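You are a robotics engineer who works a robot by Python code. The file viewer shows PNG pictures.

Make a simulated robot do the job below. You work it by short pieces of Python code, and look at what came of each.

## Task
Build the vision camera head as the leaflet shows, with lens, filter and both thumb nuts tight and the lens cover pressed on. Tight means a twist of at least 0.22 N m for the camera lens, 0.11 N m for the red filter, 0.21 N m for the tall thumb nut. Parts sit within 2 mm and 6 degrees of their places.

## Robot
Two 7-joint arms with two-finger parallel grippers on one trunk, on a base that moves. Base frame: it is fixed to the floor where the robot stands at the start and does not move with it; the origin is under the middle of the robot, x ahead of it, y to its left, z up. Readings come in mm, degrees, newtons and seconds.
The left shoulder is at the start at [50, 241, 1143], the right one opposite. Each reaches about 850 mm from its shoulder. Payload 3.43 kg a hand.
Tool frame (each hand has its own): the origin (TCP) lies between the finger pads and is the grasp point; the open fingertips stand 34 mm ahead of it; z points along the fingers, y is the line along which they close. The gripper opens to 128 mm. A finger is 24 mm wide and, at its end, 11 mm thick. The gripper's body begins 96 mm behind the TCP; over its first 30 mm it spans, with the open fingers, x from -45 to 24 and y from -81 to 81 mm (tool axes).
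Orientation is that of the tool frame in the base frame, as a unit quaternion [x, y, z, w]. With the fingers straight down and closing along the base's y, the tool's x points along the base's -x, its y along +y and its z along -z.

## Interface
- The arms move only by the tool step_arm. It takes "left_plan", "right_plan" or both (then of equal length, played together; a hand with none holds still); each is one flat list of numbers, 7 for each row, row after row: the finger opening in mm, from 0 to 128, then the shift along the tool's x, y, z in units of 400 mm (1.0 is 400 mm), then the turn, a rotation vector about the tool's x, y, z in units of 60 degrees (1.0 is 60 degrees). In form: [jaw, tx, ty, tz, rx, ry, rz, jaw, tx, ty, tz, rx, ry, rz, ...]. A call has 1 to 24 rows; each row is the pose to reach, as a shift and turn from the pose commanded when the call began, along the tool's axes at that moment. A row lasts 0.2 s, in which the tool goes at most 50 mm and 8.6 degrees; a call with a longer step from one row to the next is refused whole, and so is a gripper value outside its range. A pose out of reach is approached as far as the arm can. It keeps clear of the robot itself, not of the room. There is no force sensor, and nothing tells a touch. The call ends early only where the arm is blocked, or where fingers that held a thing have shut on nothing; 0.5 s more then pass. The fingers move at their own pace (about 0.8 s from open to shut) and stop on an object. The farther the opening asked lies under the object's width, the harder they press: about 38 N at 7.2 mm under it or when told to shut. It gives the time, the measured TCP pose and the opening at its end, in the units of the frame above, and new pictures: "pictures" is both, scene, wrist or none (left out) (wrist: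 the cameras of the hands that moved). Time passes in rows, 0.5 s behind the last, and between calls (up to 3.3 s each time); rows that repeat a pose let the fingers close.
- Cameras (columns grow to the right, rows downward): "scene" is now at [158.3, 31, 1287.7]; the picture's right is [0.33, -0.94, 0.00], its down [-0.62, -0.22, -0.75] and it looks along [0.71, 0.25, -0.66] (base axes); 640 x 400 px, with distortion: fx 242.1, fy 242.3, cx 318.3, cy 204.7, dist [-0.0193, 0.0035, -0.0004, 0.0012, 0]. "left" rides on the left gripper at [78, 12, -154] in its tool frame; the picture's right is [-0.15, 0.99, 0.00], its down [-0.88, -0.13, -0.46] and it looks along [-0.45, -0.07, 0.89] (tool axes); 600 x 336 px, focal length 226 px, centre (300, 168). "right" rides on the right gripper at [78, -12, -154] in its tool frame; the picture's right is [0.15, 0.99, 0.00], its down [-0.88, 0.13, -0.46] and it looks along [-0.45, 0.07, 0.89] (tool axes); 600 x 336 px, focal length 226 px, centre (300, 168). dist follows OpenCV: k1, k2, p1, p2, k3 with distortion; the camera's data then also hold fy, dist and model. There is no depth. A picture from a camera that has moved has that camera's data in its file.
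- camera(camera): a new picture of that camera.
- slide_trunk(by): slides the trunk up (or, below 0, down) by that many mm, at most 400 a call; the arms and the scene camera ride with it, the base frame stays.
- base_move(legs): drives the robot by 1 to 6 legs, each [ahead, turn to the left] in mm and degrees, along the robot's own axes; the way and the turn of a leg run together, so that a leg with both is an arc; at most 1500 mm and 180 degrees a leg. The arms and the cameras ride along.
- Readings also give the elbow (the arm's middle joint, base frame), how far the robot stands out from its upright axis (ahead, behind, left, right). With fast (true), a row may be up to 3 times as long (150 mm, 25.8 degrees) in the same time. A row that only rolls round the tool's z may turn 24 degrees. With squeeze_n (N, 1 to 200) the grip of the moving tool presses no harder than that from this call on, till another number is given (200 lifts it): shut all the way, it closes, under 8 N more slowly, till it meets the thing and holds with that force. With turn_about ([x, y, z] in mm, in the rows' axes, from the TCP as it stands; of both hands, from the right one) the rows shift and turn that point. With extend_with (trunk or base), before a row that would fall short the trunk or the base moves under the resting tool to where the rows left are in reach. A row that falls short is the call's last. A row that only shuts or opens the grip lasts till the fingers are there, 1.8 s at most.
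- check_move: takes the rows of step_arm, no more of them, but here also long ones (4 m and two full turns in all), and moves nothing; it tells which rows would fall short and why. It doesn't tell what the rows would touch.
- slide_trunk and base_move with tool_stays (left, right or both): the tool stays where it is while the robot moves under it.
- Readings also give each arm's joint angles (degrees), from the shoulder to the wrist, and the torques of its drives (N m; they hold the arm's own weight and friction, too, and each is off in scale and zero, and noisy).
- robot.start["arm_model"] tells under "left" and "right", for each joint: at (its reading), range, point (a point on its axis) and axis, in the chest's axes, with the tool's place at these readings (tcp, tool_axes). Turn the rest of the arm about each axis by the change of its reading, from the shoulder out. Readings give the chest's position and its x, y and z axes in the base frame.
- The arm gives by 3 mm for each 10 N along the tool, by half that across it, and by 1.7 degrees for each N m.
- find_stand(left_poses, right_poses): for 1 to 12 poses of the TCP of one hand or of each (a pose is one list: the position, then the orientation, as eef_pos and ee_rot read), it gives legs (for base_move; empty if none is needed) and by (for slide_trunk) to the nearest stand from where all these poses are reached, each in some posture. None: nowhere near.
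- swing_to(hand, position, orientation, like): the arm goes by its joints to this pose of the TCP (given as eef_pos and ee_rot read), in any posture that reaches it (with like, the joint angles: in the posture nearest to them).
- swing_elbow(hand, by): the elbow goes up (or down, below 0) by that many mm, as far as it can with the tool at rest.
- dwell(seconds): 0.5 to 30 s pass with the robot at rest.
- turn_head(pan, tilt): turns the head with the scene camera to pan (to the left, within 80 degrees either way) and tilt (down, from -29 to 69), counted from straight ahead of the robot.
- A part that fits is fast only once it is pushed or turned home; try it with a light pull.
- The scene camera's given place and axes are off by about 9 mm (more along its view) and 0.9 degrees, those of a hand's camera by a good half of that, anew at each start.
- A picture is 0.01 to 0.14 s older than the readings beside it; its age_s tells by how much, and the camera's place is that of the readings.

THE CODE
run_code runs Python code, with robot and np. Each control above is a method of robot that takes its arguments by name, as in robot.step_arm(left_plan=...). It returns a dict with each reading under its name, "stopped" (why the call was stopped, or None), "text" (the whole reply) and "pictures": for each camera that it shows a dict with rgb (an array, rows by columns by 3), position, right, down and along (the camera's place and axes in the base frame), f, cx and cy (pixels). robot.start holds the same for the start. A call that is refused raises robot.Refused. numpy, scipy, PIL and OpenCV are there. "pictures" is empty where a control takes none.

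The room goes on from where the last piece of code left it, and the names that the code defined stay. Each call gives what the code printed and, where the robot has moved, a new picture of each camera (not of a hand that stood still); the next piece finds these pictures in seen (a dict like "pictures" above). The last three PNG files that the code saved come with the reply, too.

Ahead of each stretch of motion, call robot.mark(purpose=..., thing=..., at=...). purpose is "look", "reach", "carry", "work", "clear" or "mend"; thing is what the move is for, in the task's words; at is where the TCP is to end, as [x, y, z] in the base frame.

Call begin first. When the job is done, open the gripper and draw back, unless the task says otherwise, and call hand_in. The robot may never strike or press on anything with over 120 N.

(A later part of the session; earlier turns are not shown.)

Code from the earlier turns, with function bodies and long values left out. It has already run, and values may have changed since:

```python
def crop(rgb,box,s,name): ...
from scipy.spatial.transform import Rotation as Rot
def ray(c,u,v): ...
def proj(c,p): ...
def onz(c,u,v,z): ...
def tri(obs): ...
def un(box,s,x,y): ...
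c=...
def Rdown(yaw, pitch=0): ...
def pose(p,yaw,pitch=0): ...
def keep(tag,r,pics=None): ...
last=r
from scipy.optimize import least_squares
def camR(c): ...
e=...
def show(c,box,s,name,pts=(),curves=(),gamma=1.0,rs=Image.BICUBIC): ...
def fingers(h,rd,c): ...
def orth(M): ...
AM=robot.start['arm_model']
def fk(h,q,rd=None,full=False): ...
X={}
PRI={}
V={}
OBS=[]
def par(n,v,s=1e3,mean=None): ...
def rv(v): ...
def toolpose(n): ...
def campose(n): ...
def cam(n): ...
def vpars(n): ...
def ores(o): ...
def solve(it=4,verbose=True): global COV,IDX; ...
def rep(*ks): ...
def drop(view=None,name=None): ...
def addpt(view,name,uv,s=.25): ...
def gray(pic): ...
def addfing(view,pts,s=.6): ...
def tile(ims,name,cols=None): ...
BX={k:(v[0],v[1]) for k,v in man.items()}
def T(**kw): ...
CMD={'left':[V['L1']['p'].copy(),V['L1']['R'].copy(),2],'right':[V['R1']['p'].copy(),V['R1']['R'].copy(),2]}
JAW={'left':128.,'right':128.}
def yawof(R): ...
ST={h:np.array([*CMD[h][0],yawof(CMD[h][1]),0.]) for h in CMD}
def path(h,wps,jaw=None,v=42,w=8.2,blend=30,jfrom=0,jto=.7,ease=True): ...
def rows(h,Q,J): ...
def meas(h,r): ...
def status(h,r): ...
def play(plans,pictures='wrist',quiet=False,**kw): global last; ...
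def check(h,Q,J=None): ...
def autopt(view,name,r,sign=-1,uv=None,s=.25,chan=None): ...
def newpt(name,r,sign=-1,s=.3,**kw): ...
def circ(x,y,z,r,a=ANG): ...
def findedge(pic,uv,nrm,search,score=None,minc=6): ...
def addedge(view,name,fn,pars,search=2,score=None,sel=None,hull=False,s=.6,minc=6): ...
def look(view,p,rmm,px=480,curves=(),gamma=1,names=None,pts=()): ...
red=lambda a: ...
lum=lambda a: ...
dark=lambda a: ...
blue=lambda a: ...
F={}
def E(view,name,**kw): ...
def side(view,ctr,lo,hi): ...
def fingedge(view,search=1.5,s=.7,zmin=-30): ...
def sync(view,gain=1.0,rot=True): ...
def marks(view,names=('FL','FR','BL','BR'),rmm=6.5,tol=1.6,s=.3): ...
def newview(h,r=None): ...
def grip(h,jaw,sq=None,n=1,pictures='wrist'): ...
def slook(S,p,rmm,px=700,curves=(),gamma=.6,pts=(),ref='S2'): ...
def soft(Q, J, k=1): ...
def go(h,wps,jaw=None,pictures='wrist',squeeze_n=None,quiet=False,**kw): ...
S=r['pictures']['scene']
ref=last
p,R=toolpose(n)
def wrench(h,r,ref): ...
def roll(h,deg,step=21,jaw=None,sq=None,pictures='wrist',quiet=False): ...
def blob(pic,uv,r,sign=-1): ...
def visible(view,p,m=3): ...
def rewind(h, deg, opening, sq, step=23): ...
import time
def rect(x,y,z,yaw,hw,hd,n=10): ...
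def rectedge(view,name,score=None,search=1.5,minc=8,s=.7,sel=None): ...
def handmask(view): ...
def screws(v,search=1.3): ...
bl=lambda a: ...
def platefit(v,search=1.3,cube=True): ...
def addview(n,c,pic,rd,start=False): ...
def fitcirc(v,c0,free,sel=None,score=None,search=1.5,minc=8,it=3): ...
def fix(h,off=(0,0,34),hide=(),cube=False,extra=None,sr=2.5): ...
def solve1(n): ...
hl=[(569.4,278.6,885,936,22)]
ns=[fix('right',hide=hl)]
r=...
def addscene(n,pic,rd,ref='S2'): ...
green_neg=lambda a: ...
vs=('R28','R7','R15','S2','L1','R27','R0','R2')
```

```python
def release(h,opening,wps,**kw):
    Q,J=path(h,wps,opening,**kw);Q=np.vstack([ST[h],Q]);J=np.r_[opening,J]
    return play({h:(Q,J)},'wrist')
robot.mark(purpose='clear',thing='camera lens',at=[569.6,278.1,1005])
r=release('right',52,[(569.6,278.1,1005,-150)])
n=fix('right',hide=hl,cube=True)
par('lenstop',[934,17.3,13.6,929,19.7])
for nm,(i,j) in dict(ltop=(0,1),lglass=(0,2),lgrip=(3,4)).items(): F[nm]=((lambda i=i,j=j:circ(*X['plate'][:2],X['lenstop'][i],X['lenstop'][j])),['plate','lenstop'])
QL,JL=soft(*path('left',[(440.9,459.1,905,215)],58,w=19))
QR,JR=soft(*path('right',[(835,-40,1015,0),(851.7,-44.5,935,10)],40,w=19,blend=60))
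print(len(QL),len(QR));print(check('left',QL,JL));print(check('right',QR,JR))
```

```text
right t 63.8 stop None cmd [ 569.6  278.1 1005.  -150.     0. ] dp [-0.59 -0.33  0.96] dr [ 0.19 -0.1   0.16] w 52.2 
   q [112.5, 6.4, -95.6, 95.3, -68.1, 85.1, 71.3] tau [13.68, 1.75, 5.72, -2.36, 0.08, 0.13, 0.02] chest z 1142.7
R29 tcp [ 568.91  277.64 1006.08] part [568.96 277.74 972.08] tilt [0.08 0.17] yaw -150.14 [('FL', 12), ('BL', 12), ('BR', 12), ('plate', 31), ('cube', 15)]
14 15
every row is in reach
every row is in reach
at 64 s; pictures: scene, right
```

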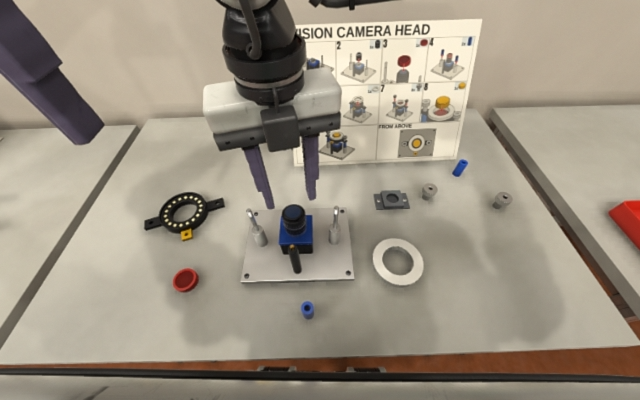

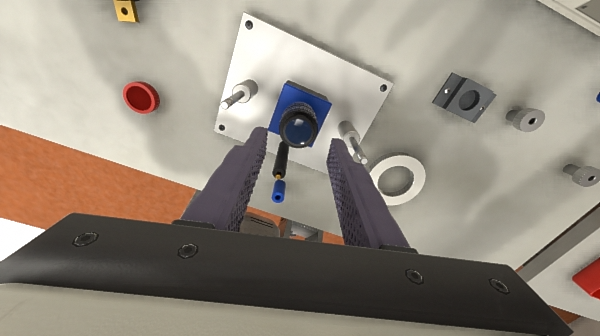

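```python
robot.mark(purpose='reach',thing='red filter',at=[440.9,459.1,857])
r=play({'left':(QL,JL),'right':(QR,JR)},'both',fast=True)
def xl(n,s): E(n,'red',hull=True,score=green_neg,search=s,minc=15)
nl=fix('left',hide=hl,extra=xl);nr=fix('right')
show(V[nl]['pic'],(0,0,600,336),3,'a.png',pts=[q for o in OBS if o['view']==nl for q in o['uv']])
```

```text
left t 67.4 stop None cmd [440.9 459.1 905.  215.    0. ] dp [0.83 2.04 0.62] dr [ 0.08 -0.01  0.13] w 57.9 
   q [-30.8, 132.8, 21.7, 140.1, -76.4, 52.9, 85.7] tau [7.23, 4.14, 3.64, -1.12, 0.05, -0.04, -0.11] chest z 1142.4
right t 67.4 stop None cmd [851.7 -44.5 935.   10.    0. ] dp [0.11 1.12 1.33] dr [-0.04  0.26  0.51] w 40.2 
   q [94.6, 44.3, -92.4, 68.6, -87.1, 92.1, -151.6] tau [15.91, 0.26, 5.65, -0.12, 0.09, 0.19, -0.09] chest z 1142.4
L2 tcp [441.91 461.08 905.  ] part [441.9  461.21 871.  ] tilt [-0.02  0.22] yaw -145.21 [('FL', 12), ('FR', 12), ('plate', 5), ('red', 36)]
R30 tcp [851.81 -43.38 936.33] part [851.66 -43.41 902.33] tilt [-0.26 -0.04] yaw 10.51 []
at 67 s; pictures: scene, right, left, a.png
```

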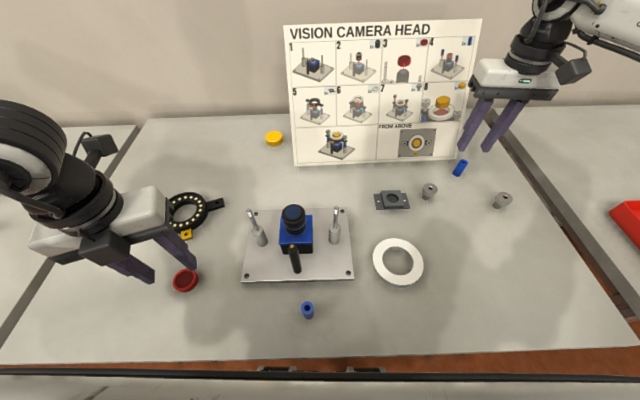

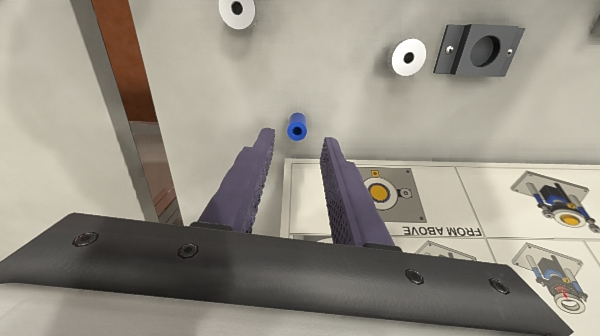

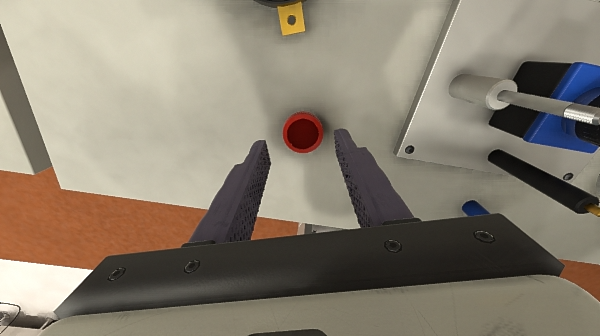

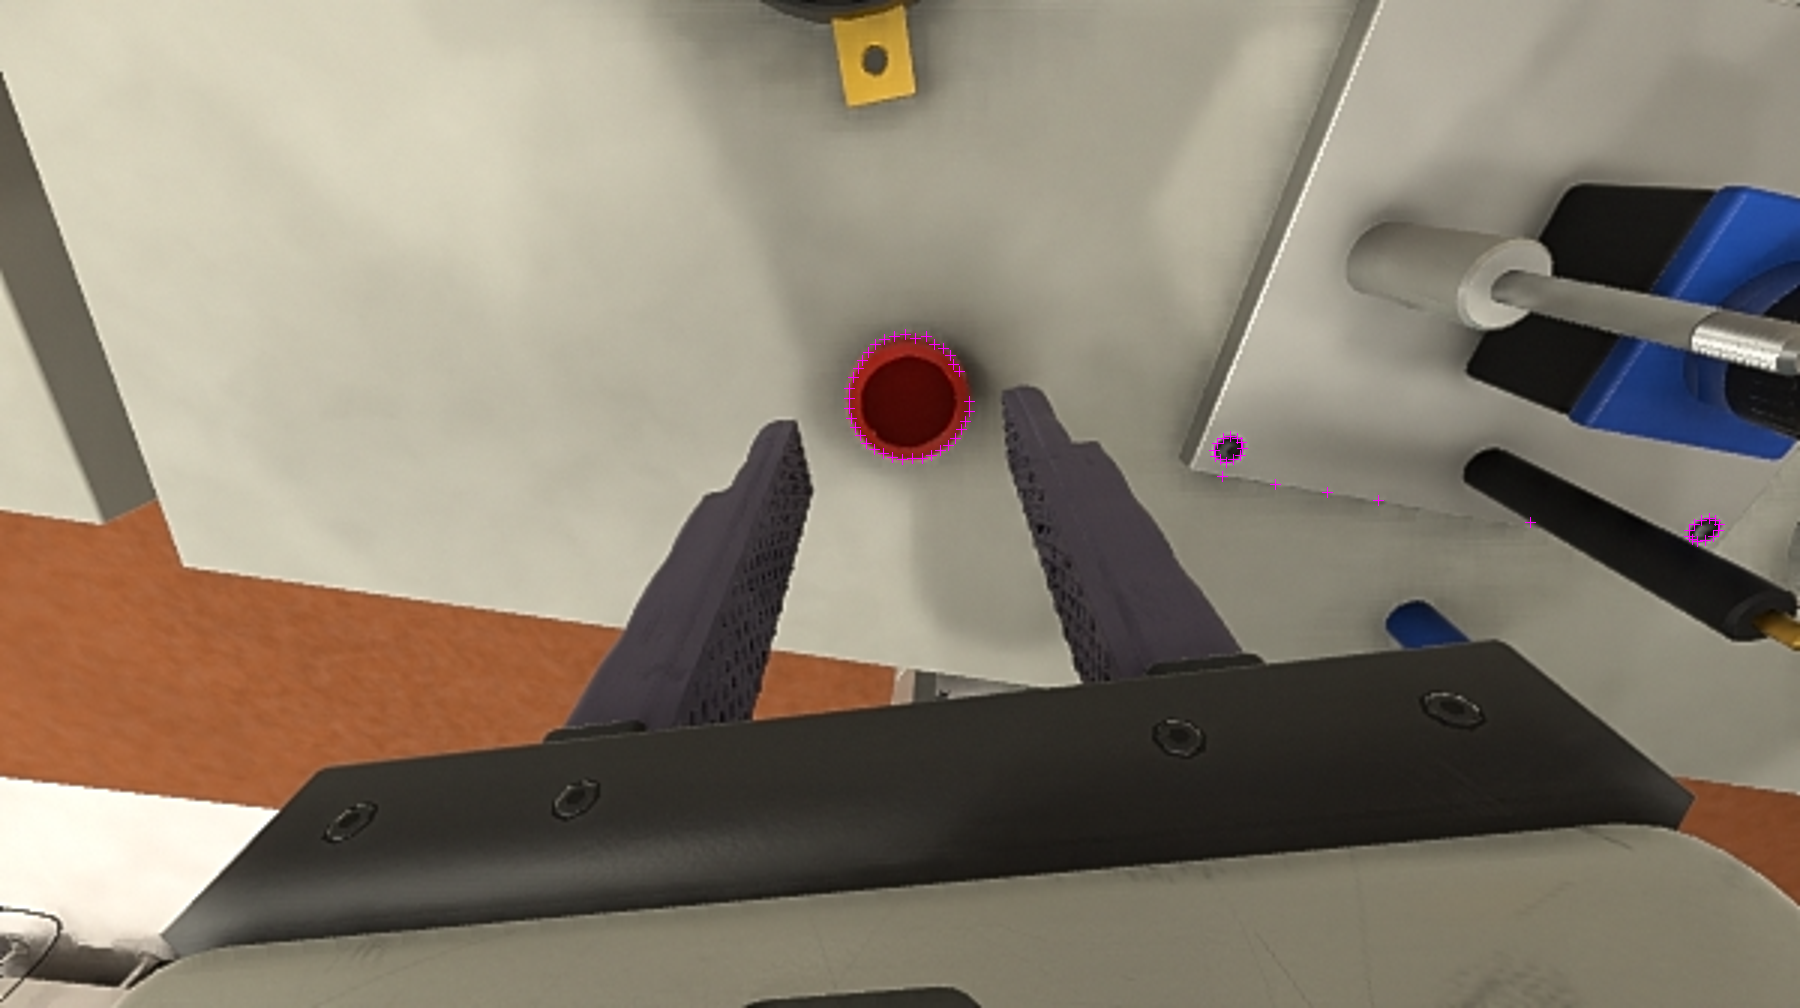

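```python
addscene('S3',r['pictures']['scene'],r)
for k in('FL','FR','BL','BR'): autopt('S3',k,3.6 if k[0]=='F' else 2.8)
E('S3','white',score=lum,minc=8);fingedge('L2');fingedge('R30')
for it in range(2):
    E('R29','lglass',score=lambda a:a[...,2]-a[...,0]*.3,minc=4,s=.8);E('S3','lglass',score=blue,minc=4,s=.8)
    E('S3','ltop',score=dark,sel=side('S3',X['plate'],.6,1));E('S3','lgrip',score=dark,sel=side('S3',X['plate'],0,.4))
    E('R29','red',hull=True,score=green_neg,minc=15);xl('L2',1.2)
    V['R29']['hide']=[]
    solve(1,False)
rep('he_left','he_right','fing','red','red2','lenstop','plate');print(toolpose('L2')[0])
sync('L2')
r=go('left',[(*X['red'][:2],857,215)],50,v=25)
nl=fix('left',hide=hl,extra=xl,off=(0,0,30))
tile([look(v,(569.3,278.6,925),35,600,gamma=.5,curves=[F[k][0]() for k in('ltop','lglass','lgrip')]) for v in('R29','S3','R28')],'a.png')
```

```text
he_left [-3.11 -0.73  2.73  0.39 -0.15  0.22] +- [0.33 0.32 0.69 0.07 0.09 0.11]
he_right [-6.99  3.08  8.46  0.27 -0.06 -0.68] +- [0.21 0.16 0.64 0.03 0.04 0.07]
fing [11.49  0.73 33.72] +- [0.11 0.1  0.6 ]
red [440.79 459.07 831.92  20.72] +- [0.25 0.25 0.74 0.08]
red2 [818.97  16.5 ] +- [0.74 5.  ]
lenstop [934.05  17.35  13.96 928.36  19.92] +- [0.82 0.51 0.18 5.72 1.25]
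plate [569.3  278.58 830.46  16.4  104.16  79.15] +- [0.1  0.11 0.69 0.06 0.11 0.09]
[441.91 461.17 905.39]
left t 68.6 stop None cmd [440.79 459.07 857.   215.     0.  ] dp [-0.51 -0.76  0.25] dr [ 0.02  0.01 -0.11] w 49.7 
   q [-42.9, 133.4, 22.7, 139.4, -89.6, 49.0, 94.4] tau [7.48, 3.06, 3.53, -0.06, -0.09, -0.12, -0.03] chest z 1142.8
L3 tcp [441.05 458.66 857.19] part [441.06 458.67 827.19] tilt [0.02 0.03] yaw -144.97 [('FL', 12), ('plate', 3), ('red', 27)]
at 69 s; pictures: scene, left, a.png
```

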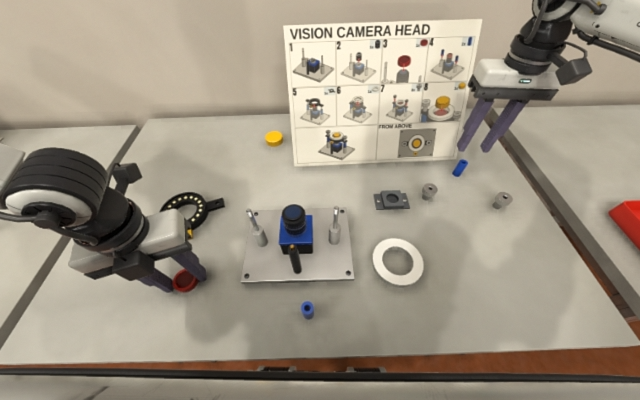

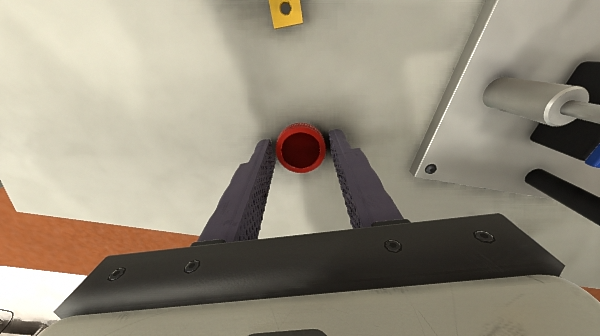

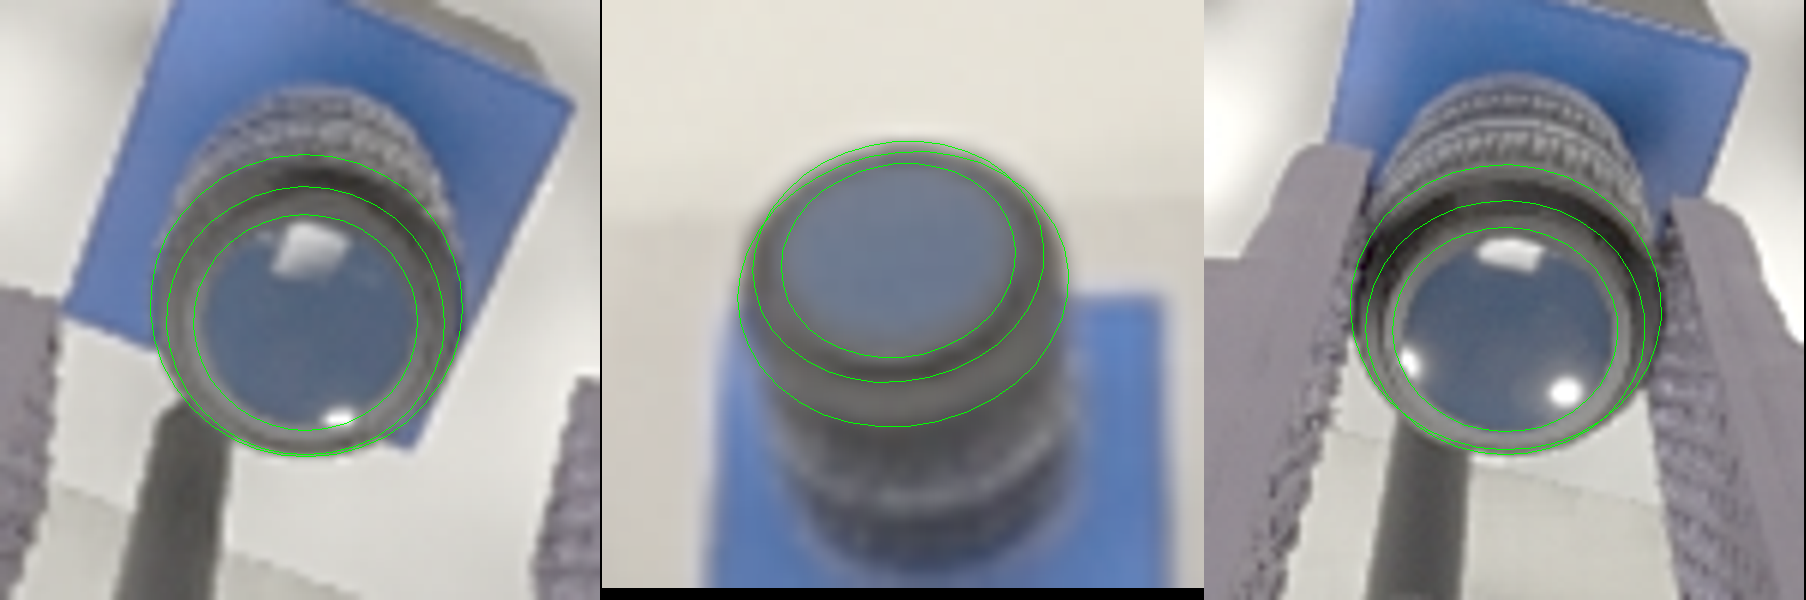

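```python
r=grip('left',0,10,2);ng=fix('left',hide=hl)
assert 38<r['left_width']<43
robot.mark(purpose='carry',thing='red filter',at=[569.3,278.6,969])
r=go('left',[(441,459,910,222),(485,397,1015,240),(569.3,278.6,1018,266),(569.3,278.6,980,268)],blend=40,pictures='both')
refL=r;S=r['pictures']['scene']
hl=[(569.4,278.6,885,960,24)]
n=fix('left',hide=hl,off=(0,0,37));solve(2,False);rep('he_left');p,R=toolpose(n)
ztop=p[2]-(toolpose(ng)[0][2]-X['red'][2])
c,k,e=fitcirc(n,[*p[:2],ztop,20.7],[0,1,3],None,lambda a:a[...,0]-a[...,1],2,8);print(c,k,e,'in tool',R.T@(c[:3]-p),'tcp',p)
tile([look(n,c,40,800,curves=[circ(*c)],gamma=.6),slook(S,c,40,800,curves=[circ(*c),F['ltop'][0]()],ref='S3')],'a.png')
```

```text
left t 69.9 stop None cmd [440.79 459.07 857.   215.     0.  ] dp [-0.55 -0.74  0.24] dr [ 0.04 -0.   -0.11] w 41.3 
   q [-42.9, 133.4, 22.7, 139.4, -89.6, 49.0, 94.5] tau [7.84, 3.55, 3.58, -0.2, 0.01, -0.07, -0.07] chest z 1142.8
L4 tcp [440.55 458.41 857.07] part [440.55 458.45 823.07] tilt [0.   0.05] yaw -144.76 [('FL', 12), ('plate', 4)]
time_s: 72.3
left_eef_pos: [531.9, 325.2, 1016.8]
left_ee_rot: [0.791, 0.612, -0.001, 0.001]
left_width: 41.3
left_joint angles: [-66.6, 146.6, 86.3, 118.1, -68.6, 88.8, 144.9]
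left_joint torques: [11.06, -0.59, 5.16, -1.71, 0.08, -0.14, -0.13]
left_elbow: [405.9, 598.8, 1249.7]
left hand out of reach, approached as far as the arm can: row 8 (row 8: joint 1, 2 at its end (1 is at the shoulder); short by 43.0 mm and 8.0 degrees)
right_eef_pos: [850.9, -43.5, 936.6]
right_ee_rot: [-0.091, 0.996, 0.0, -0.001]
right_width: 40.2
right_joint angles: [94.5, 44.4, -92.4, 68.7, -87.2, 91.9, -151.6]
right_joint torques: [15.47, 0.07, 5.52, -0.43, 0.04, 0.17, -0.05]
right_elbow: [607.1, -213.4, 1162.4]
left joints allow a turn about the tool's z of: [310.0, -20.0]
trunk travel left (down, up): [-315.0, 87.0]
robot x, y, heading: [219.9, 142.2, 14.6]
stands out: [612.0, 280.0, 453.0, 503.0]
chest position: [220.4, 142.4, 1144.7]
chest axes: [[0.9677, 0.2523, -0.0002], [-0.2523, 0.9677, 0.0], [0.0002, 0.0, 1.0]]
head pan, tilt: [-0.1, 54.1]
Traceback (most recent call last):
  File "code38", line 5, in <module>
    r=go('left',[(441,459,910,222),(485,397,1015,240),(569.3,278.6,1018,266),(569.3,278.6,980,268)],blend=40,pictures='both')
  File "code22", line 10, in go
    return play({h:(Q,J)},pictures,quiet,**({} if squeeze_n is None else dict(squeeze_n=squeeze_n)))
  File "code10", line 57, in play
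    print(r['text']);raise RuntimeError('stopped: %s'%r['stopped'])
                     ^^^^^^^^^^^^^^^^^^^^^^^^^^^^^^^^^^^^^^^^^^^^^^
RuntimeError: stopped: None
at 72 s; pictures: scene, left
```

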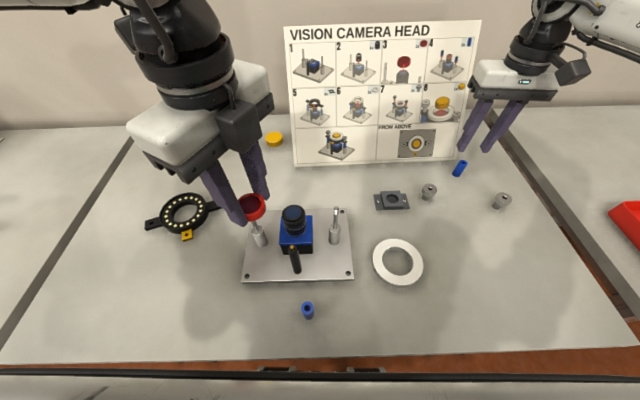

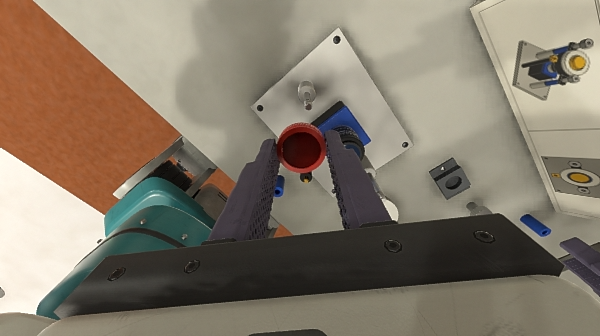

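```python
last['pictures']={'left':seen['left']}
n=fix('left',hide=hl)
p,R=toolpose(n);CMD['left'][0]=p.copy();CMD['left'][1]=V[n]['R'].copy();ST['left']=np.array([*p,yawof(V[n]['R'])%360,0.]);print(ST['left'])
print(check('left',np.array([[569.3,278.6,1018,266,0],[569.3,278.6,970,266,0]])))
def ik(h,pose5,q0,rd=None,w=1e-3):
    rd=rd or last;lo,hi=np.array(AM[h]['range']).T;Rg=Rdown(pose5[3],pose5[4] if len(pose5)>4 else 0).as_matrix();q0=np.array(q0,float)
    def f(q):
        p,R=fk(h,q,rd);return np.r_[p-pose5[:3],3*Rot.from_matrix(R@Rg.T).as_rotvec(degrees=True),w*(q-q0)]
    s=least_squares(f,np.clip(q0,lo+.1,hi-.1),bounds=(lo,hi));return s.x,np.linalg.norm(s.fun[:6])
q0=np.array(last['left_joint angles'])
for j3,j5 in((-90,-80),(90,80)):
    print(ik('left',np.array([569.3,278.6,1050,266,0]),[110,15,j3,105,j5,95,160]))
q1=ik('left',np.array([569.3,278.6,1050,266,0]),[115,15,-90,105,-70,95,160])[0]
for t in np.linspace(0,1,11):
    p,R,pts,ax=fk('left',q0+(q1-q0)*t,last,True);print(round(t,1),p,R[:,2],pts[3])
```

```text
L5 tcp [ 531.94  324.9  1016.63] part [532.07 324.83 982.63] tilt [ 0.22 -0.11] yaw -104.36 [('FL', 12), ('BL', 12), ('BR', 12), ('plate', 20)]
[ 531.94  324.9  1016.63  255.54    0.  ]
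left hand would fall short: row 1, 2 (row 1: joint 1, 2 at its end (1 is at the shoulder); short by 59.0 mm and 10.0 degrees; another posture of the arm reaches the last pose; with extend_with the robot looks for a place from which the rows are in reach)
(array([109.02,  21.86, -84.75, 104.97, -69.62,  97.01, 156.58]), np.float64(4.279172329456179e-06))
(array([ 96.32,  32.84, 147.  , 144.  ,  81.28, 115.  , 172.  ]), np.float64(404.89145786196855))
0.0 [ 533.76  324.97 1017.15] [ 0. -0. -1.] [ 409.25  599.93 1250.57]
0.1 [ 549.76  444.46 1050.01] [ 0.07  0.12 -0.99] [ 326.48  635.71 1290.51]
0.2 [ 529.77  540.98 1076.8 ] [ 0.12  0.12 -0.99] [ 241.2   661.14 1289.51]
0.3 [ 499.39  599.23 1076.99] [ 0.17  0.01 -0.98] [ 175.09  678.47 1250.71]
0.4 [ 486.82  613.27 1054.35] [ 0.24 -0.17 -0.96] [ 145.42  689.47 1188.32]
0.5 [ 503.24  584.78 1029.51] [ 0.28 -0.37 -0.89] [ 159.63  694.48 1123.77]
0.6 [ 537.39  521.86 1021.34] [ 0.25 -0.54 -0.81] [ 212.78  691.97 1079.29]
0.7 [ 566.91  439.02 1032.11] [ 0.14 -0.61 -0.78] [ 289.    679.03 1071.02]
0.8 [ 577.03  356.57 1047.86] [ 0.01 -0.55 -0.83] [ 366.44  652.41 1104.1 ]
0.9 [ 571.88  297.14 1053.4 ] [-0.05 -0.34 -0.94] [ 423.96  609.97 1171.57]
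1.0 [ 569.3  278.6 1050. ] [ 0.  0. -1.] [ 447.09  551.76 1257.  ]
at 72 s; pictures: scene
```

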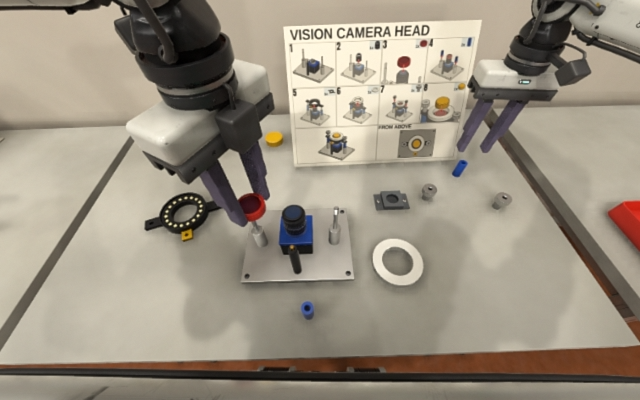

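```python
Q,J=path('left',[(505,450,1045,256)]);print(check('left',Q,J))
robot.mark(purpose='mend',thing='red filter',at=[569.3,278.6,1045])
r=play({'left':(Q,J)},None)
q0=np.array(last['left_joint angles']);q1=ik('left',np.array([569.3,278.6,1045,266,0]),[115,15,-90,105,-70,95,160])[0]
a,b=np.array([505,450,1045.]),np.array([569.3,278.6,1045]);dev=[]
for t in np.linspace(0,1,21):
    p,R,pts,ax=fk('left',q0+(q1-q0)*t,last,True);s=np.clip((p-a)@(b-a)/((b-a)@(b-a)),0,1);dev.append((np.linalg.norm(p-a-s*(b-a)),p[2]))
print(np.max(dev,0),np.min(dev,0),q1)
try:
    r=robot.swing_to(hand='left',position=b.tolist(),orientation=Rdown(266).as_quat().tolist(),like=q1.round(1).tolist());print(r['text']);last=r
except robot.Refused as e: print('refused',e)
```

```text
every row is in reach
left t 73.6 stop None cmd [ 505.  450. 1045.  256.    0.] dp [ 0.4 -0.3 -1.8] dr [-0.07  0.09  0.1 ] w 41.3 
   q [-45.5, 126.1, 66.0, 120.9, -61.7, 88.9, 122.7] tau [8.78, 3.5, 5.03, -2.62, -0.07, 0.03, -0.03] chest z 1143.7
[ 126.59 1062.42] [   0.   1022.89] [111.96  22.08 -88.76 105.23 -67.82  93.67 155.48]
refused it found no way there; nothing moved
at 74 s; pictures: scene, left
```

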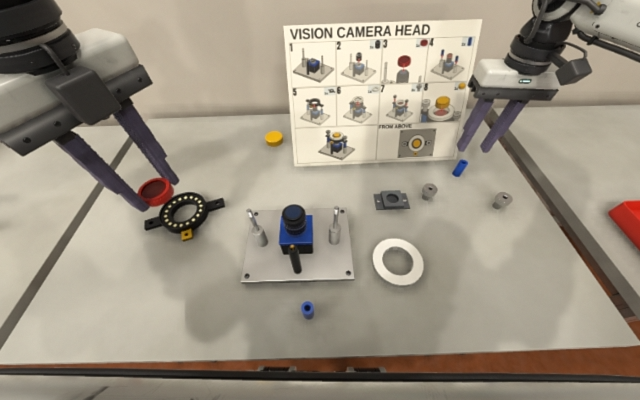

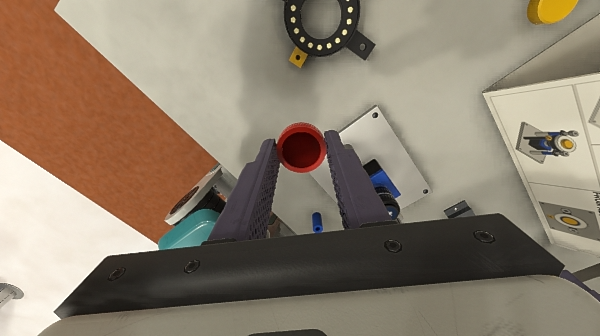

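```python
last['pictures']={'left':seen['left']};n6=fix('left',hide=hl)
done=False
for pos,yw in(((569.3,278.6,1035),250),((550,340,1045),256),((530,400,1045),256),((505,450,1045),256)):
    for g in([95,15,-90,105,-85,100,150],[125,25,-100,105,-55,85,150],[80,20,-75,105,-95,110,150]):
        q1,e=ik('left',np.array([*pos,yw,0.]),g)
        try:
            r=robot.swing_to(hand='left',position=list(pos),orientation=Rdown(yw).as_quat().tolist(),like=q1.round(1).tolist());print(pos,yw,q1);print(r['text']);last=r;done=True;break
        except robot.Refused as ex: print('refused',pos,yw,q1,ex)
    if done: break
```

```text
L6 tcp [ 505.62  449.94 1043.85] part [ 505.6   449.8  1009.85] tilt [-0.04 -0.23] yaw -103.88 [('BL', 12), ('BR', 12), ('plate', 17)]
refused (569.3, 278.6, 1035) 250 [100.88  21.19 -78.19 106.05 -75.6  102.05 142.83] it found no way there; nothing moved
refused (569.3, 278.6, 1035) 250 [ 121.17   21.39 -100.63  106.06  -61.73   83.88  135.77] it found no way there; nothing moved
refused (569.3, 278.6, 1035) 250 [ 88.76  17.33 -64.65 106.05 -83.9  114.3  145.15] it found no way there; nothing moved
refused (550, 340, 1045) 256 [101.94  32.95 -77.04 112.52 -72.85 103.75 144.19] it found no way there; nothing moved
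refused (550, 340, 1045) 256 [ 123.67   33.12 -101.86  112.53  -61.45   86.45  136.91] it found no way there; nothing moved
refused (550, 340, 1045) 256 [ 89.61  29.06 -62.75 112.52 -79.26 115.   147.15] it found no way there; nothing moved
refused (530, 400, 1045) 256 [101.81  44.85 -76.29 117.5  -71.84 105.27 137.51] it found no way there; nothing moved
refused (530, 400, 1045) 256 [ 124.83   44.93 -103.13  117.51  -63.01   89.79  131.05] it found no way there; nothing moved
refused (530, 400, 1045) 256 [ 89.27  41.29 -61.39 117.5  -76.65 115.   140.43] it found no way there; nothing moved
refused (505, 450, 1045) 256 [102.13  55.72 -75.73 121.41 -70.84 106.72 130.78] it found no way there; nothing moved
refused (505, 450, 1045) 256 [ 126.14   55.79 -103.73  121.42  -64.47   93.9   125.44] it found no way there; nothing moved
refused (505, 450, 1045) 256 [ 88.8   52.52 -59.88 121.41 -74.44 115.   133.54] it found no way there; nothing moved
at 74 s; pictures: scene
```

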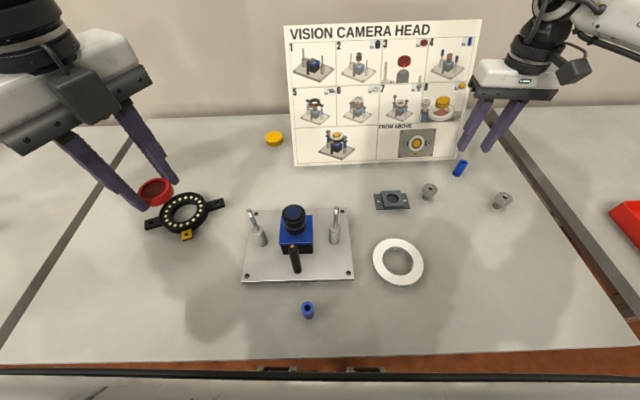

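```python
def rb(a,l,z):
    C=orth(np.array(last['chest axes']).T);c=np.array(last['chest position']);p=C@[a,l,0]+c;return np.array([p[0],p[1],z])
res=[];t0=time.time()
for a,l,z in [(330,400,1000),(300,420,980),(270,380,960),(250,420,960),(300,480,980),(250,480,980),(220,380,930),(250,400,900),(200,450,950),(300,430,900),(260,520,1000)]:
    A=rb(a,l,z)
    Q,J=path('left',[(*A,256),(520,430,1020,256),(569.3,278.6,1015,262)],blend=20)
    t=check('left',Q,J);print(a,l,z,A,len(Q),t[:200],round(time.time()-t0))
```

```text
330 400 1000 [ 438.41  612.62 1000.  ] 15 left hand would fall short: row 13, 14, 15 (row 13: joint 1, 2 at its end (1 is at the shoulder); short by 20.0 mm and 1.0 degrees; another posture of the arm reaches the last pose; with extend_with t 0
300 420 980 [404.33 624.4  980.  ] 16 left hand would fall short: row 14, 15, 16 (row 14: joint 1, 2 at its end (1 is at the shoulder); short by 17.0 mm and 1.0 degrees; another posture of the arm reaches the last pose; with extend_with t 0
270 380 960 [385.4  578.13 960.  ] 15 left hand would fall short: row 13, 14, 15 (row 13: joint 1, 2 at its end (1 is at the shoulder); short by 19.0 mm and 1.0 degrees; another posture of the arm reaches the last pose; with extend_with t 0
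250 420 960 [355.95 611.79 960.  ] 17 left hand would fall short: row 15, 16, 17 (row 15: joint 1, 2 at its end (1 is at the shoulder); short by 16.0 mm and 1.0 degrees; another posture of the arm reaches the last pose; with extend_with t 1
300 480 980 [389.2  682.46 980.  ] 19 left hand would fall short: row 17, 18, 19 (row 17: joint 1, 2 at its end (1 is at the shoulder); short by 16.0 mm and 1.0 degrees; another posture of the arm reaches the last pose; with extend_with t 1
250 480 980 [340.82 669.84 980.  ] 19 left hand would fall short: row 17, 18, 19 (row 17: joint 1, 2 at its end (1 is at the shoulder); short by 12.0 mm and 1.0 degrees; another posture of the arm reaches the last pose; with extend_with t 1
220 380 930 [337.01 565.51 930.  ] 17 left hand would fall short: row 15, 16, 17 (row 15: joint 1, 2 at its end (1 is at the shoulder); short by 16.0 mm and 1.0 degrees; another posture of the arm reaches the last pose; with extend_with t 1
250 400 900 [361.   592.43 900.  ] 17 left hand would fall short: row 15, 16, 17 (row 15: joint 1, 2 at its end (1 is at the shoulder); short by 14.0 mm and 1.0 degrees; another posture of the arm reaches the last pose; with extend_with t 1
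200 450 950 [300.  628.2 950. ] 19 left hand would fall short: row 17, 18, 19 (row 17: joint 1, 2 at its end (1 is at the shoulder); short by 12.0 mm and 0.0 degrees; another posture of the arm reaches the last pose; with extend_with t 1
300 430 900 [401.81 634.08 900.  ] 18 left hand would fall short: row 16, 17, 18 (row 16: joint 1, 2 at its end (1 is at the shoulder); short by 16.0 mm and 1.0 degrees; another posture of the arm reaches the last pose; with extend_with t 2
260 520 1000 [ 340.4   711.07 1000.  ] 21 left hand would fall short: row 19, 20, 21 (row 19: joint 1, 2 at its end (1 is at the shoulder); short by 18.0 mm and 1.0 degrees; another posture of the arm reaches the last pose; with extend_with t 2
at 74 s; pictures: scene
```

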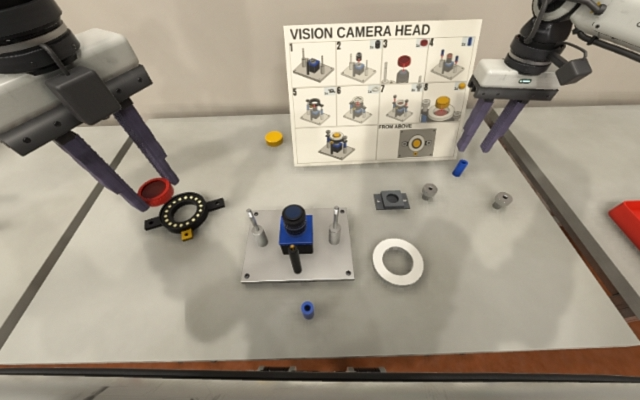

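```python
q0=np.array(last['left_joint angles'])
def swingstat(q0,q1):
    P_=[];tl=[]
    for t in np.linspace(0,1,11):
        p,R=fk('left',q0+(q1-q0)*t,last);P_.append(p);tl.append(np.degrees(np.arccos(min(1,-R[2,2]))))
    P_=np.array(P_);return max(tl),P_[:,2].min(),np.linalg.norm(np.diff(P_,axis=0),axis=1).sum()
print(swingstat(q0,np.array([126.14,55.79,-103.73,121.42,-64.47,93.9,125.44])),swingstat(q0,np.array([88.8,52.52,-59.88,121.41,-74.44,115.,133.54])))
C=[]
for a in(260,300,340):
    for l in(260,320,380,440):
        for z in(960,1010):
            for j1 in(30,70,110):
                A=rb(a,l,z);q1,e=ik('left',np.array([*A,256,0.]),[j1,70,20-j1,125,-70,100,110],w=np.array([3e-2,1e-4,1e-4,1e-4,1e-4,1e-4,1e-4]))
                if e<.5 and q1[1]<86 and q1[5]<112:
                    tl,zm,L=swingstat(q0,q1);C.append((tl,zm,L+np.linalg.norm(A-[569,279,1015]),A,q1))
C.sort(key=lambda c:c[0])
for c in C[::2]: print('%.1f %.0f %.0f'%c[:3],c[3],c[4])
```

```text
(np.float64(25.330617397055097), np.float64(1026.84500791333), np.float64(306.30326892062885)) (np.float64(17.109410794646454), np.float64(1017.9403739593744), np.float64(325.8962322113369))
5.2 1009 536 [ 429.56  527.64 1010.  ] [ 70.    77.19 -44.31 132.7  -74.86 111.99 118.09]
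6.0 1010 535 [ 390.86  517.54 1010.  ] [ 70.    84.82 -42.6  139.95 -69.41 108.69 119.19]
6.2 960 532 [444.7  469.58 960.  ] [ 70.    67.5  -55.11 137.98 -82.86 106.47 130.59]
6.7 1010 609 [ 453.13  595.79 1010.  ] [ 70.    80.84 -47.38 120.5  -80.75 111.22 101.61]
7.0 1005 632 [ 453.13  595.79 1010.  ] [110.    83.08 -90.58 120.51 -77.86 105.27 100.43]
7.5 960 661 [453.13 595.79 960.  ] [ 110.     85.17 -100.19  123.11  -83.26   97.24   99.6 ]
7.9 1007 554 [ 429.56  527.64 1010.  ] [110.    80.75 -87.58 132.7  -72.24 103.88 115.58]
10.9 1003 561 [ 468.27  537.73 1010.  ] [110.    75.25 -90.61 124.94 -74.87 102.31 112.68]
12.7 960 527 [444.7  469.58 960.  ] [110.    70.92 -98.85 137.99 -78.18  91.95 128.14]
15.4 959 530 [483.41 479.67 960.  ] [ 110.     66.41 -100.93  129.75  -79.16   90.7   124.03]
at 74 s; pictures: none, as the robot has not moved
```

```python
done=False
for tl,zm,L,A,q1 in sorted([c for c in C if c[0]<9],key=lambda c:c[2]+10*c[0]):
    try:
        r=robot.swing_to(hand='left',position=A.tolist(),orientation=Rdown(256).as_quat().tolist(),like=q1.round(1).tolist());print(tl,A,q1);print(r['text']);last=r;done=True;break
    except robot.Refused as ex: print('refused',round(tl,1),A,q1,ex)
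```

```text
refused 5.2 [ 429.56  527.64 1010.  ] [ 70.    77.19 -44.31 132.7  -74.86 111.99 118.09] it found no way there; nothing moved
refused 6.2 [444.7  469.58 960.  ] [ 70.    67.5  -55.11 137.98 -82.86 106.47 130.59] it found no way there; nothing moved
5.957314176850806 [ 390.86  517.54 1010.  ] [ 70.    84.82 -42.6  139.95 -69.41 108.69 119.19]
time_s: 78.0
left_eef_pos: [391.2, 515.9, 1010.2]
left_ee_rot: [0.788, 0.615, -0.001, 0.0]
left_width: 41.3
left_joint angles: [62.7, 83.7, -35.8, 139.9, -70.4, 109.3, 119.4]
left_joint torques: [4.69, 3.66, 4.34, -1.2, -0.06, -0.13, -0.11]
left_elbow: [174.9, 695.3, 1141.1]
right_eef_pos: [851.6, -42.0, 937.2]
right_ee_rot: [-0.091, 0.996, 0.0, -0.001]
right_width: 40.2
right_joint angles: [93.8, 44.4, -91.7, 68.7, -87.8, 92.0, -151.6]
right_joint torques: [15.31, -0.23, 5.42, -0.36, -0.03, 0.03, -0.04]
right_elbow: [605.0, -216.8, 1160.4]
trunk travel left (down, up): [-315.0, 87.0]
robot x, y, heading: [219.9, 142.2, 14.6]
stands out: [612.0, 280.0, 613.0, 503.0]
chest position: [218.2, 142.0, 1147.9]
chest axes: [[0.9676, 0.2523, 0.0004], [-0.2523, 0.9676, 0.0001], [-0.0003, -0.0002, 1.0]]
head pan, tilt: [-0.1, 54.1]
at 78 s; pictures: scene, left
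```

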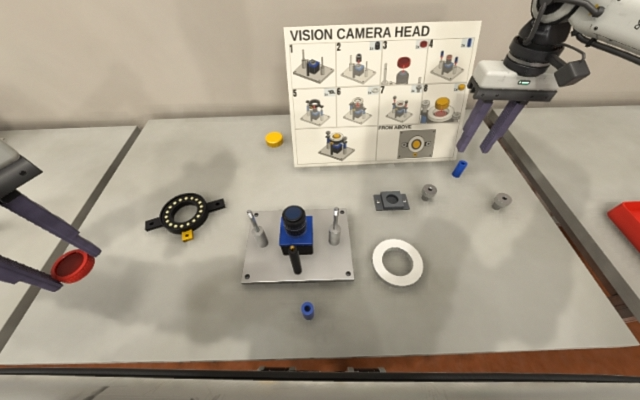

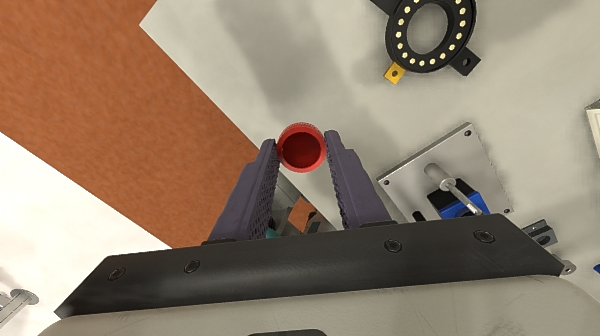

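```python
last['pictures']={'left':seen['left']};n=fix('left',hide=hl)
p,R=toolpose(n);CMD['left'][0]=(p+A)/2;CMD['left'][1]=Rdown(256).as_matrix();ST['left']=np.array([*A,256,0.])
def go(h,wps,jaw=None,pictures='wrist',squeeze_n=None,quiet=False,**kw):
    Q,J=soft(*path(h,wps,jaw,**kw));t=check(h,Q,J);assert t.startswith('every row'),t
    ex={} if squeeze_n is None else dict(squeeze_n=squeeze_n)
    if kw.get('w',0)>8.5: ex['fast']=True
    return play({h:(Q,J)},pictures,quiet,**ex)
robot.mark(purpose='carry',thing='red filter',at=[569.3,278.6,969])
r=go('left',[(569.3,278.6,1015,266),(569.3,278.6,980,268)],blend=30,pictures='both')
refL=r;S=r['pictures']['scene']
hl=[(569.4,278.6,885,960,24)]
n=fix('left',hide=hl,off=(0,0,37));solve(2,False);rep('he_left');p,R=toolpose(n)
ztop=p[2]-(toolpose(ng)[0][2]-X['red'][2])
c,k,e=fitcirc(n,[*p[:2],ztop,20.7],[0,1,3],side(n,p,-.5,1),lambda a:a[...,0]-a[...,1],2,8);print(c,k,e,'in tool',R.T@(c[:3]-p),'tcp',p)
print('from the grasp',toolpose(ng)[1].T@(X['red'][:3]-toolpose(ng)[0]))
NS=[3]
def scenefix(r):
    NS[0]+=1;s='S%d'%NS[0];addscene(s,r['pictures']['scene'],r,'S3')
    for k in('FL','FR','BL','BR'):
        if np.linalg.norm(autopt(s,k,3.6 if k[0]=='F' else 2.8))>1.2 or not np.isfinite(OBS[-1]['uv']).all(): drop(s,k)
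    solve1(s);return s
s=scenefix(r)
tile([look(n,c,40,800,curves=[circ(*c)],gamma=.6),look(s,c,40,800,curves=[circ(*c),F['ltop'][0]()],gamma=.6)],'a.png')
```

```text
L7 tcp [ 391.14  516.61 1009.77] part [391.06 516.64 975.77] tilt [-0.13  0.05] yaw -104.04 [('BL', 12), ('plate', 7)]
left t 80.6 stop None cmd [569.3 278.6 980.  268.    0. ] dp [-0.1  -0.73 -1.04] dr [ 0.04 -0.09 -0.26] w 41.3 
   q [100.1, 22.5, -87.5, 109.2, -79.2, 92.9, 160.3] tau [11.97, 0.45, 6.2, -0.58, 0.02, -0.09, -0.04] chest z 1143.2
L8 tcp [569.94 278.52 978.16] part [570.06 278.62 941.16] tilt [0.18 0.15] yaw -92.32 [('FL', 12), ('FR', 12), ('BL', 12), ('BR', 12), ('plate', 30)]
he_left [-3.2  -0.78  2.7   0.37 -0.08  0.2 ] +- [0.3  0.27 0.66 0.05 0.07 0.09]
[570.07 279.03 953.31  20.92] 47 0.11 in tool [ 0.66  0.16 25.01] tcp [569.8  278.32 978.32]
from the grasp [ 0.45 -0.39 25.01]
at 81 s; pictures: scene, left, a.png
```

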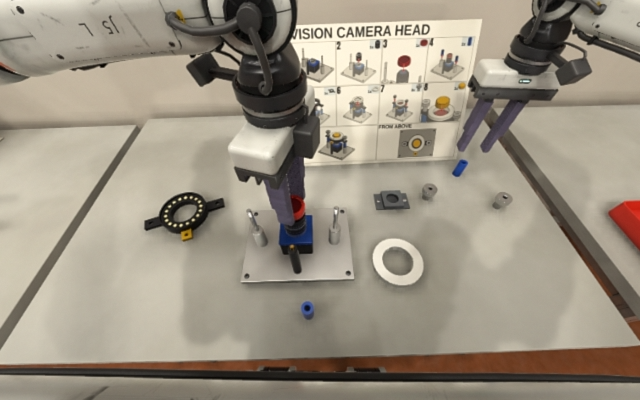

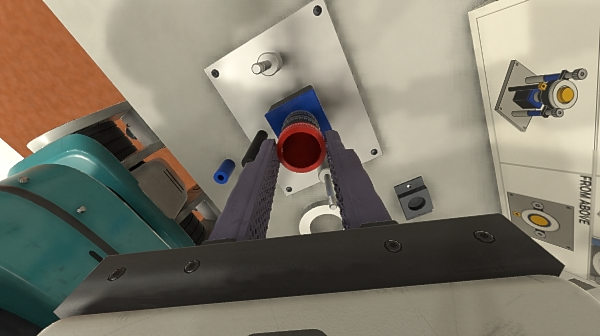

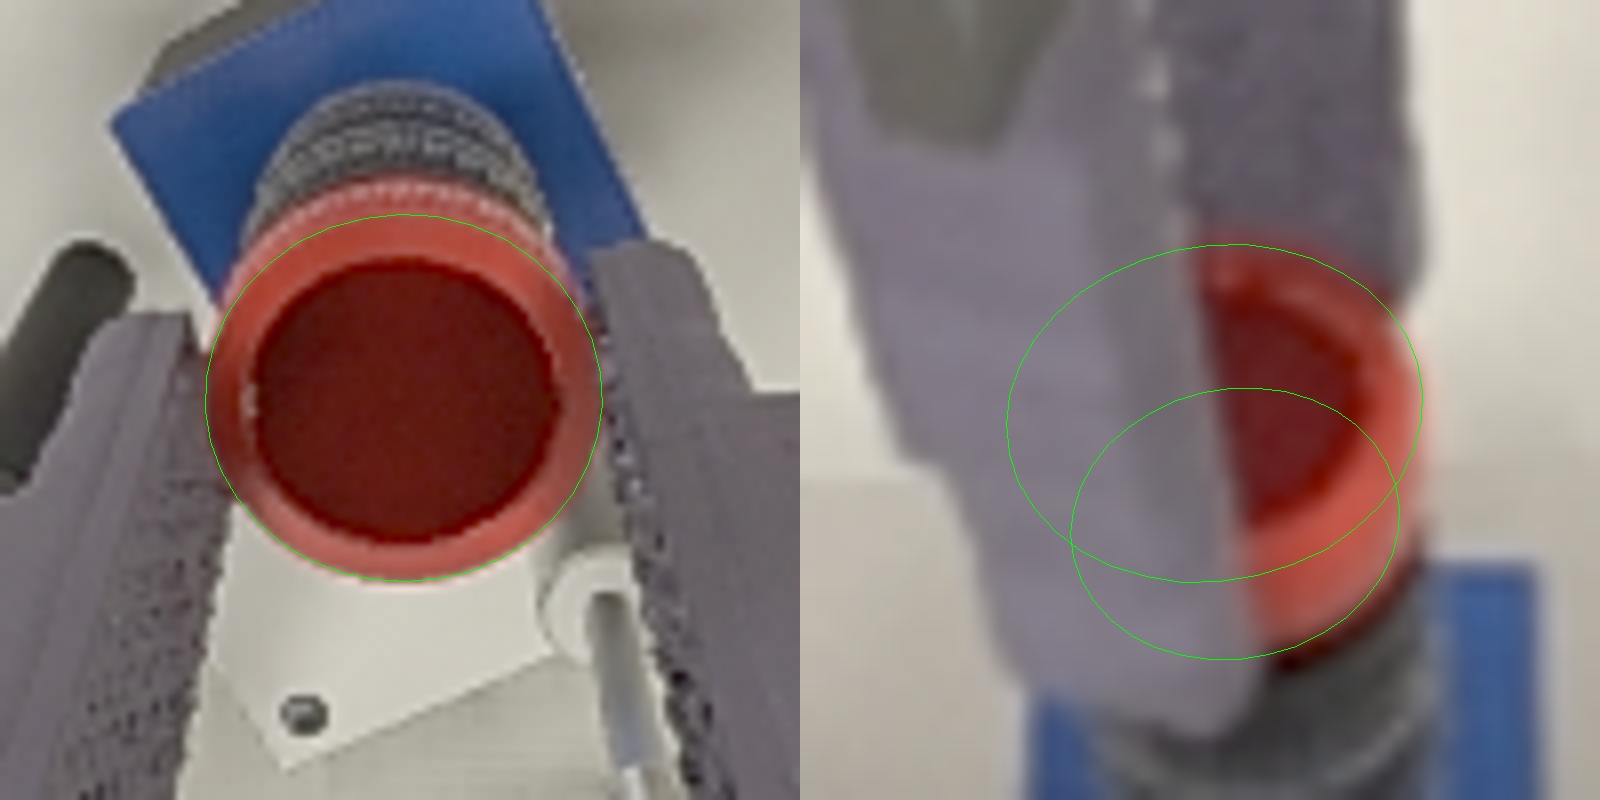

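```python
sync(n)
r=go('left',[(569.3,278.05,967.5,268)],v=8)
wrench('left',r,refL);n=fix('left',hide=hl,off=(.55,0,37))
def filt(n,z):
    p,R=toolpose(n);c,k,e=fitcirc(n,[*p[:2],p[2]-25,20.9],[0,1],side(n,p,-.5,1),lambda a:a[...,0]-a[...,1],2,8);print('   filter',c,e,'in tool',R.T@(c[:3]-p))
filt(n,0)
```

```text
left t 81.7 stop None cmd [569.3  278.05 967.5  268.     0.  ] dp [-0.25  0.27  3.93] dr [-0.08 -0.16  0.42] w 41.4 
   q [99.4, 22.5, -88.0, 109.5, -80.0, 92.3, 161.0] tau [8.5, -1.06, 3.77, 0.02, 0.6, -0.14, -0.07] chest z 1143.4
   force on hand [1.6 1.4 8.8] tau7 -0.07
L9 tcp [569.23 278.1  971.63] part [569.36 278.58 934.63] tilt [ 0.17 -0.1 ] yaw -91.73 [('FL', 12), ('FR', 12), ('BL', 12), ('BR', 12), ('plate', 29)]
   filter [569.51 278.63 946.63  20.9 ] 0.12 in tool [ 0.59  0.19 25.  ]
at 82 s; pictures: scene, left
```

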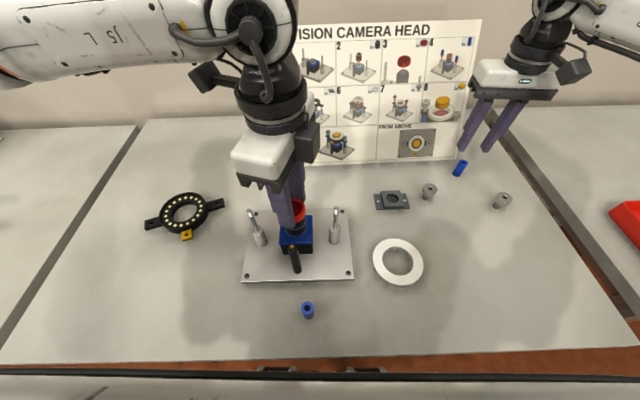

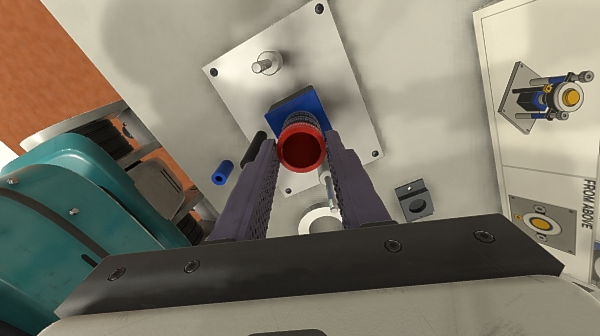

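```python
robot.mark(purpose='work',thing='red filter',at=[569.3,278.5,968])
def roll(h,deg,step=22,jaw=None,sq=None,pictures='wrist',quiet=False,to=None):
    n=int(np.ceil(abs(deg)/step));st=np.ones(n)
    if n>2 or to is not None: st=np.r_[.33,np.ones(n-1),.67]
    Q=np.repeat(ST[h][None],len(st),0);Q[:,3]+=deg*np.cumsum(st)/st.sum()
    if to is not None: Q[:,:3]=to
    t=check(h,Q);assert t.startswith('every row'),t
    return play({h:(Q,np.full(len(Q),JAW[h] if jaw is None else float(jaw)))},pictures,quiet,**({} if sq is None else dict(squeeze_n=sq)))
ns=[n]
for d,to in((170,(569.3,278.45,969)),(150,None)):
    r=roll('left',-d,to=to);wrench('left',r,refL);n=fix('left',hide=hl,off=(.55,0,37));filt(n,0);ns.append(n)
    if r['left_joint torques'][6]<-.24: break
tile([show(V[k]['pic'],(260,100,340,190),7,None,gamma=.6) for k in ns],'a.png')
```

```text
left t 84.1 stop None cmd [569.3  278.45 969.    98.     0.  ] dp [1.23 0.55 2.02] dr [-0.04  0.37  0.24] w 41.3 
   q [93.1, 22.0, -81.4, 109.1, -83.7, 98.4, -8.6] tau [11.58, -1.48, 6.19, -0.44, 0.16, -0.63, -0.13] chest z 1143.3
   force on hand [0.1 2.8 1.4] tau7 -0.13
L10 tcp [570.15 279.24 971.16] part [569.95 278.68 934.16] tilt [-0.42 -0.01] yaw 98.27 [('FR', 12), ('BR', 12), ('plate', 28)]
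   filter [569.92 278.83 946.16  20.9 ] 0.13 in tool [ 0.39  0.1  25.  ]
left t 86.0 stop None cmd [569.3  278.45 969.   -52.     0.  ] dp [ 0.1  -0.81  1.7 ] dr [-0.13  0.09  0.1 ] w 41.3 
   q [91.3, 21.9, -79.6, 109.6, -85.1, 99.7, -158.3] tau [10.92, -0.3, 5.57, 0.56, 0.78, 0.57, -0.1] chest z 1143.6
   force on hand [ 3.9 -0.6  0.4] tau7 -0.1
L11 tcp [569.49 277.76 970.71] part [569.1  278.11 933.71] tilt [-0.07 -0.12] yaw -50.88 [('FL', 12), ('BL', 12), ('plate', 27)]
   filter [569.25 278.06 945.71  20.9 ] 0.12 in tool [ 0.41  0.06 25.  ]
at 86 s; pictures: scene, left, a.png
```

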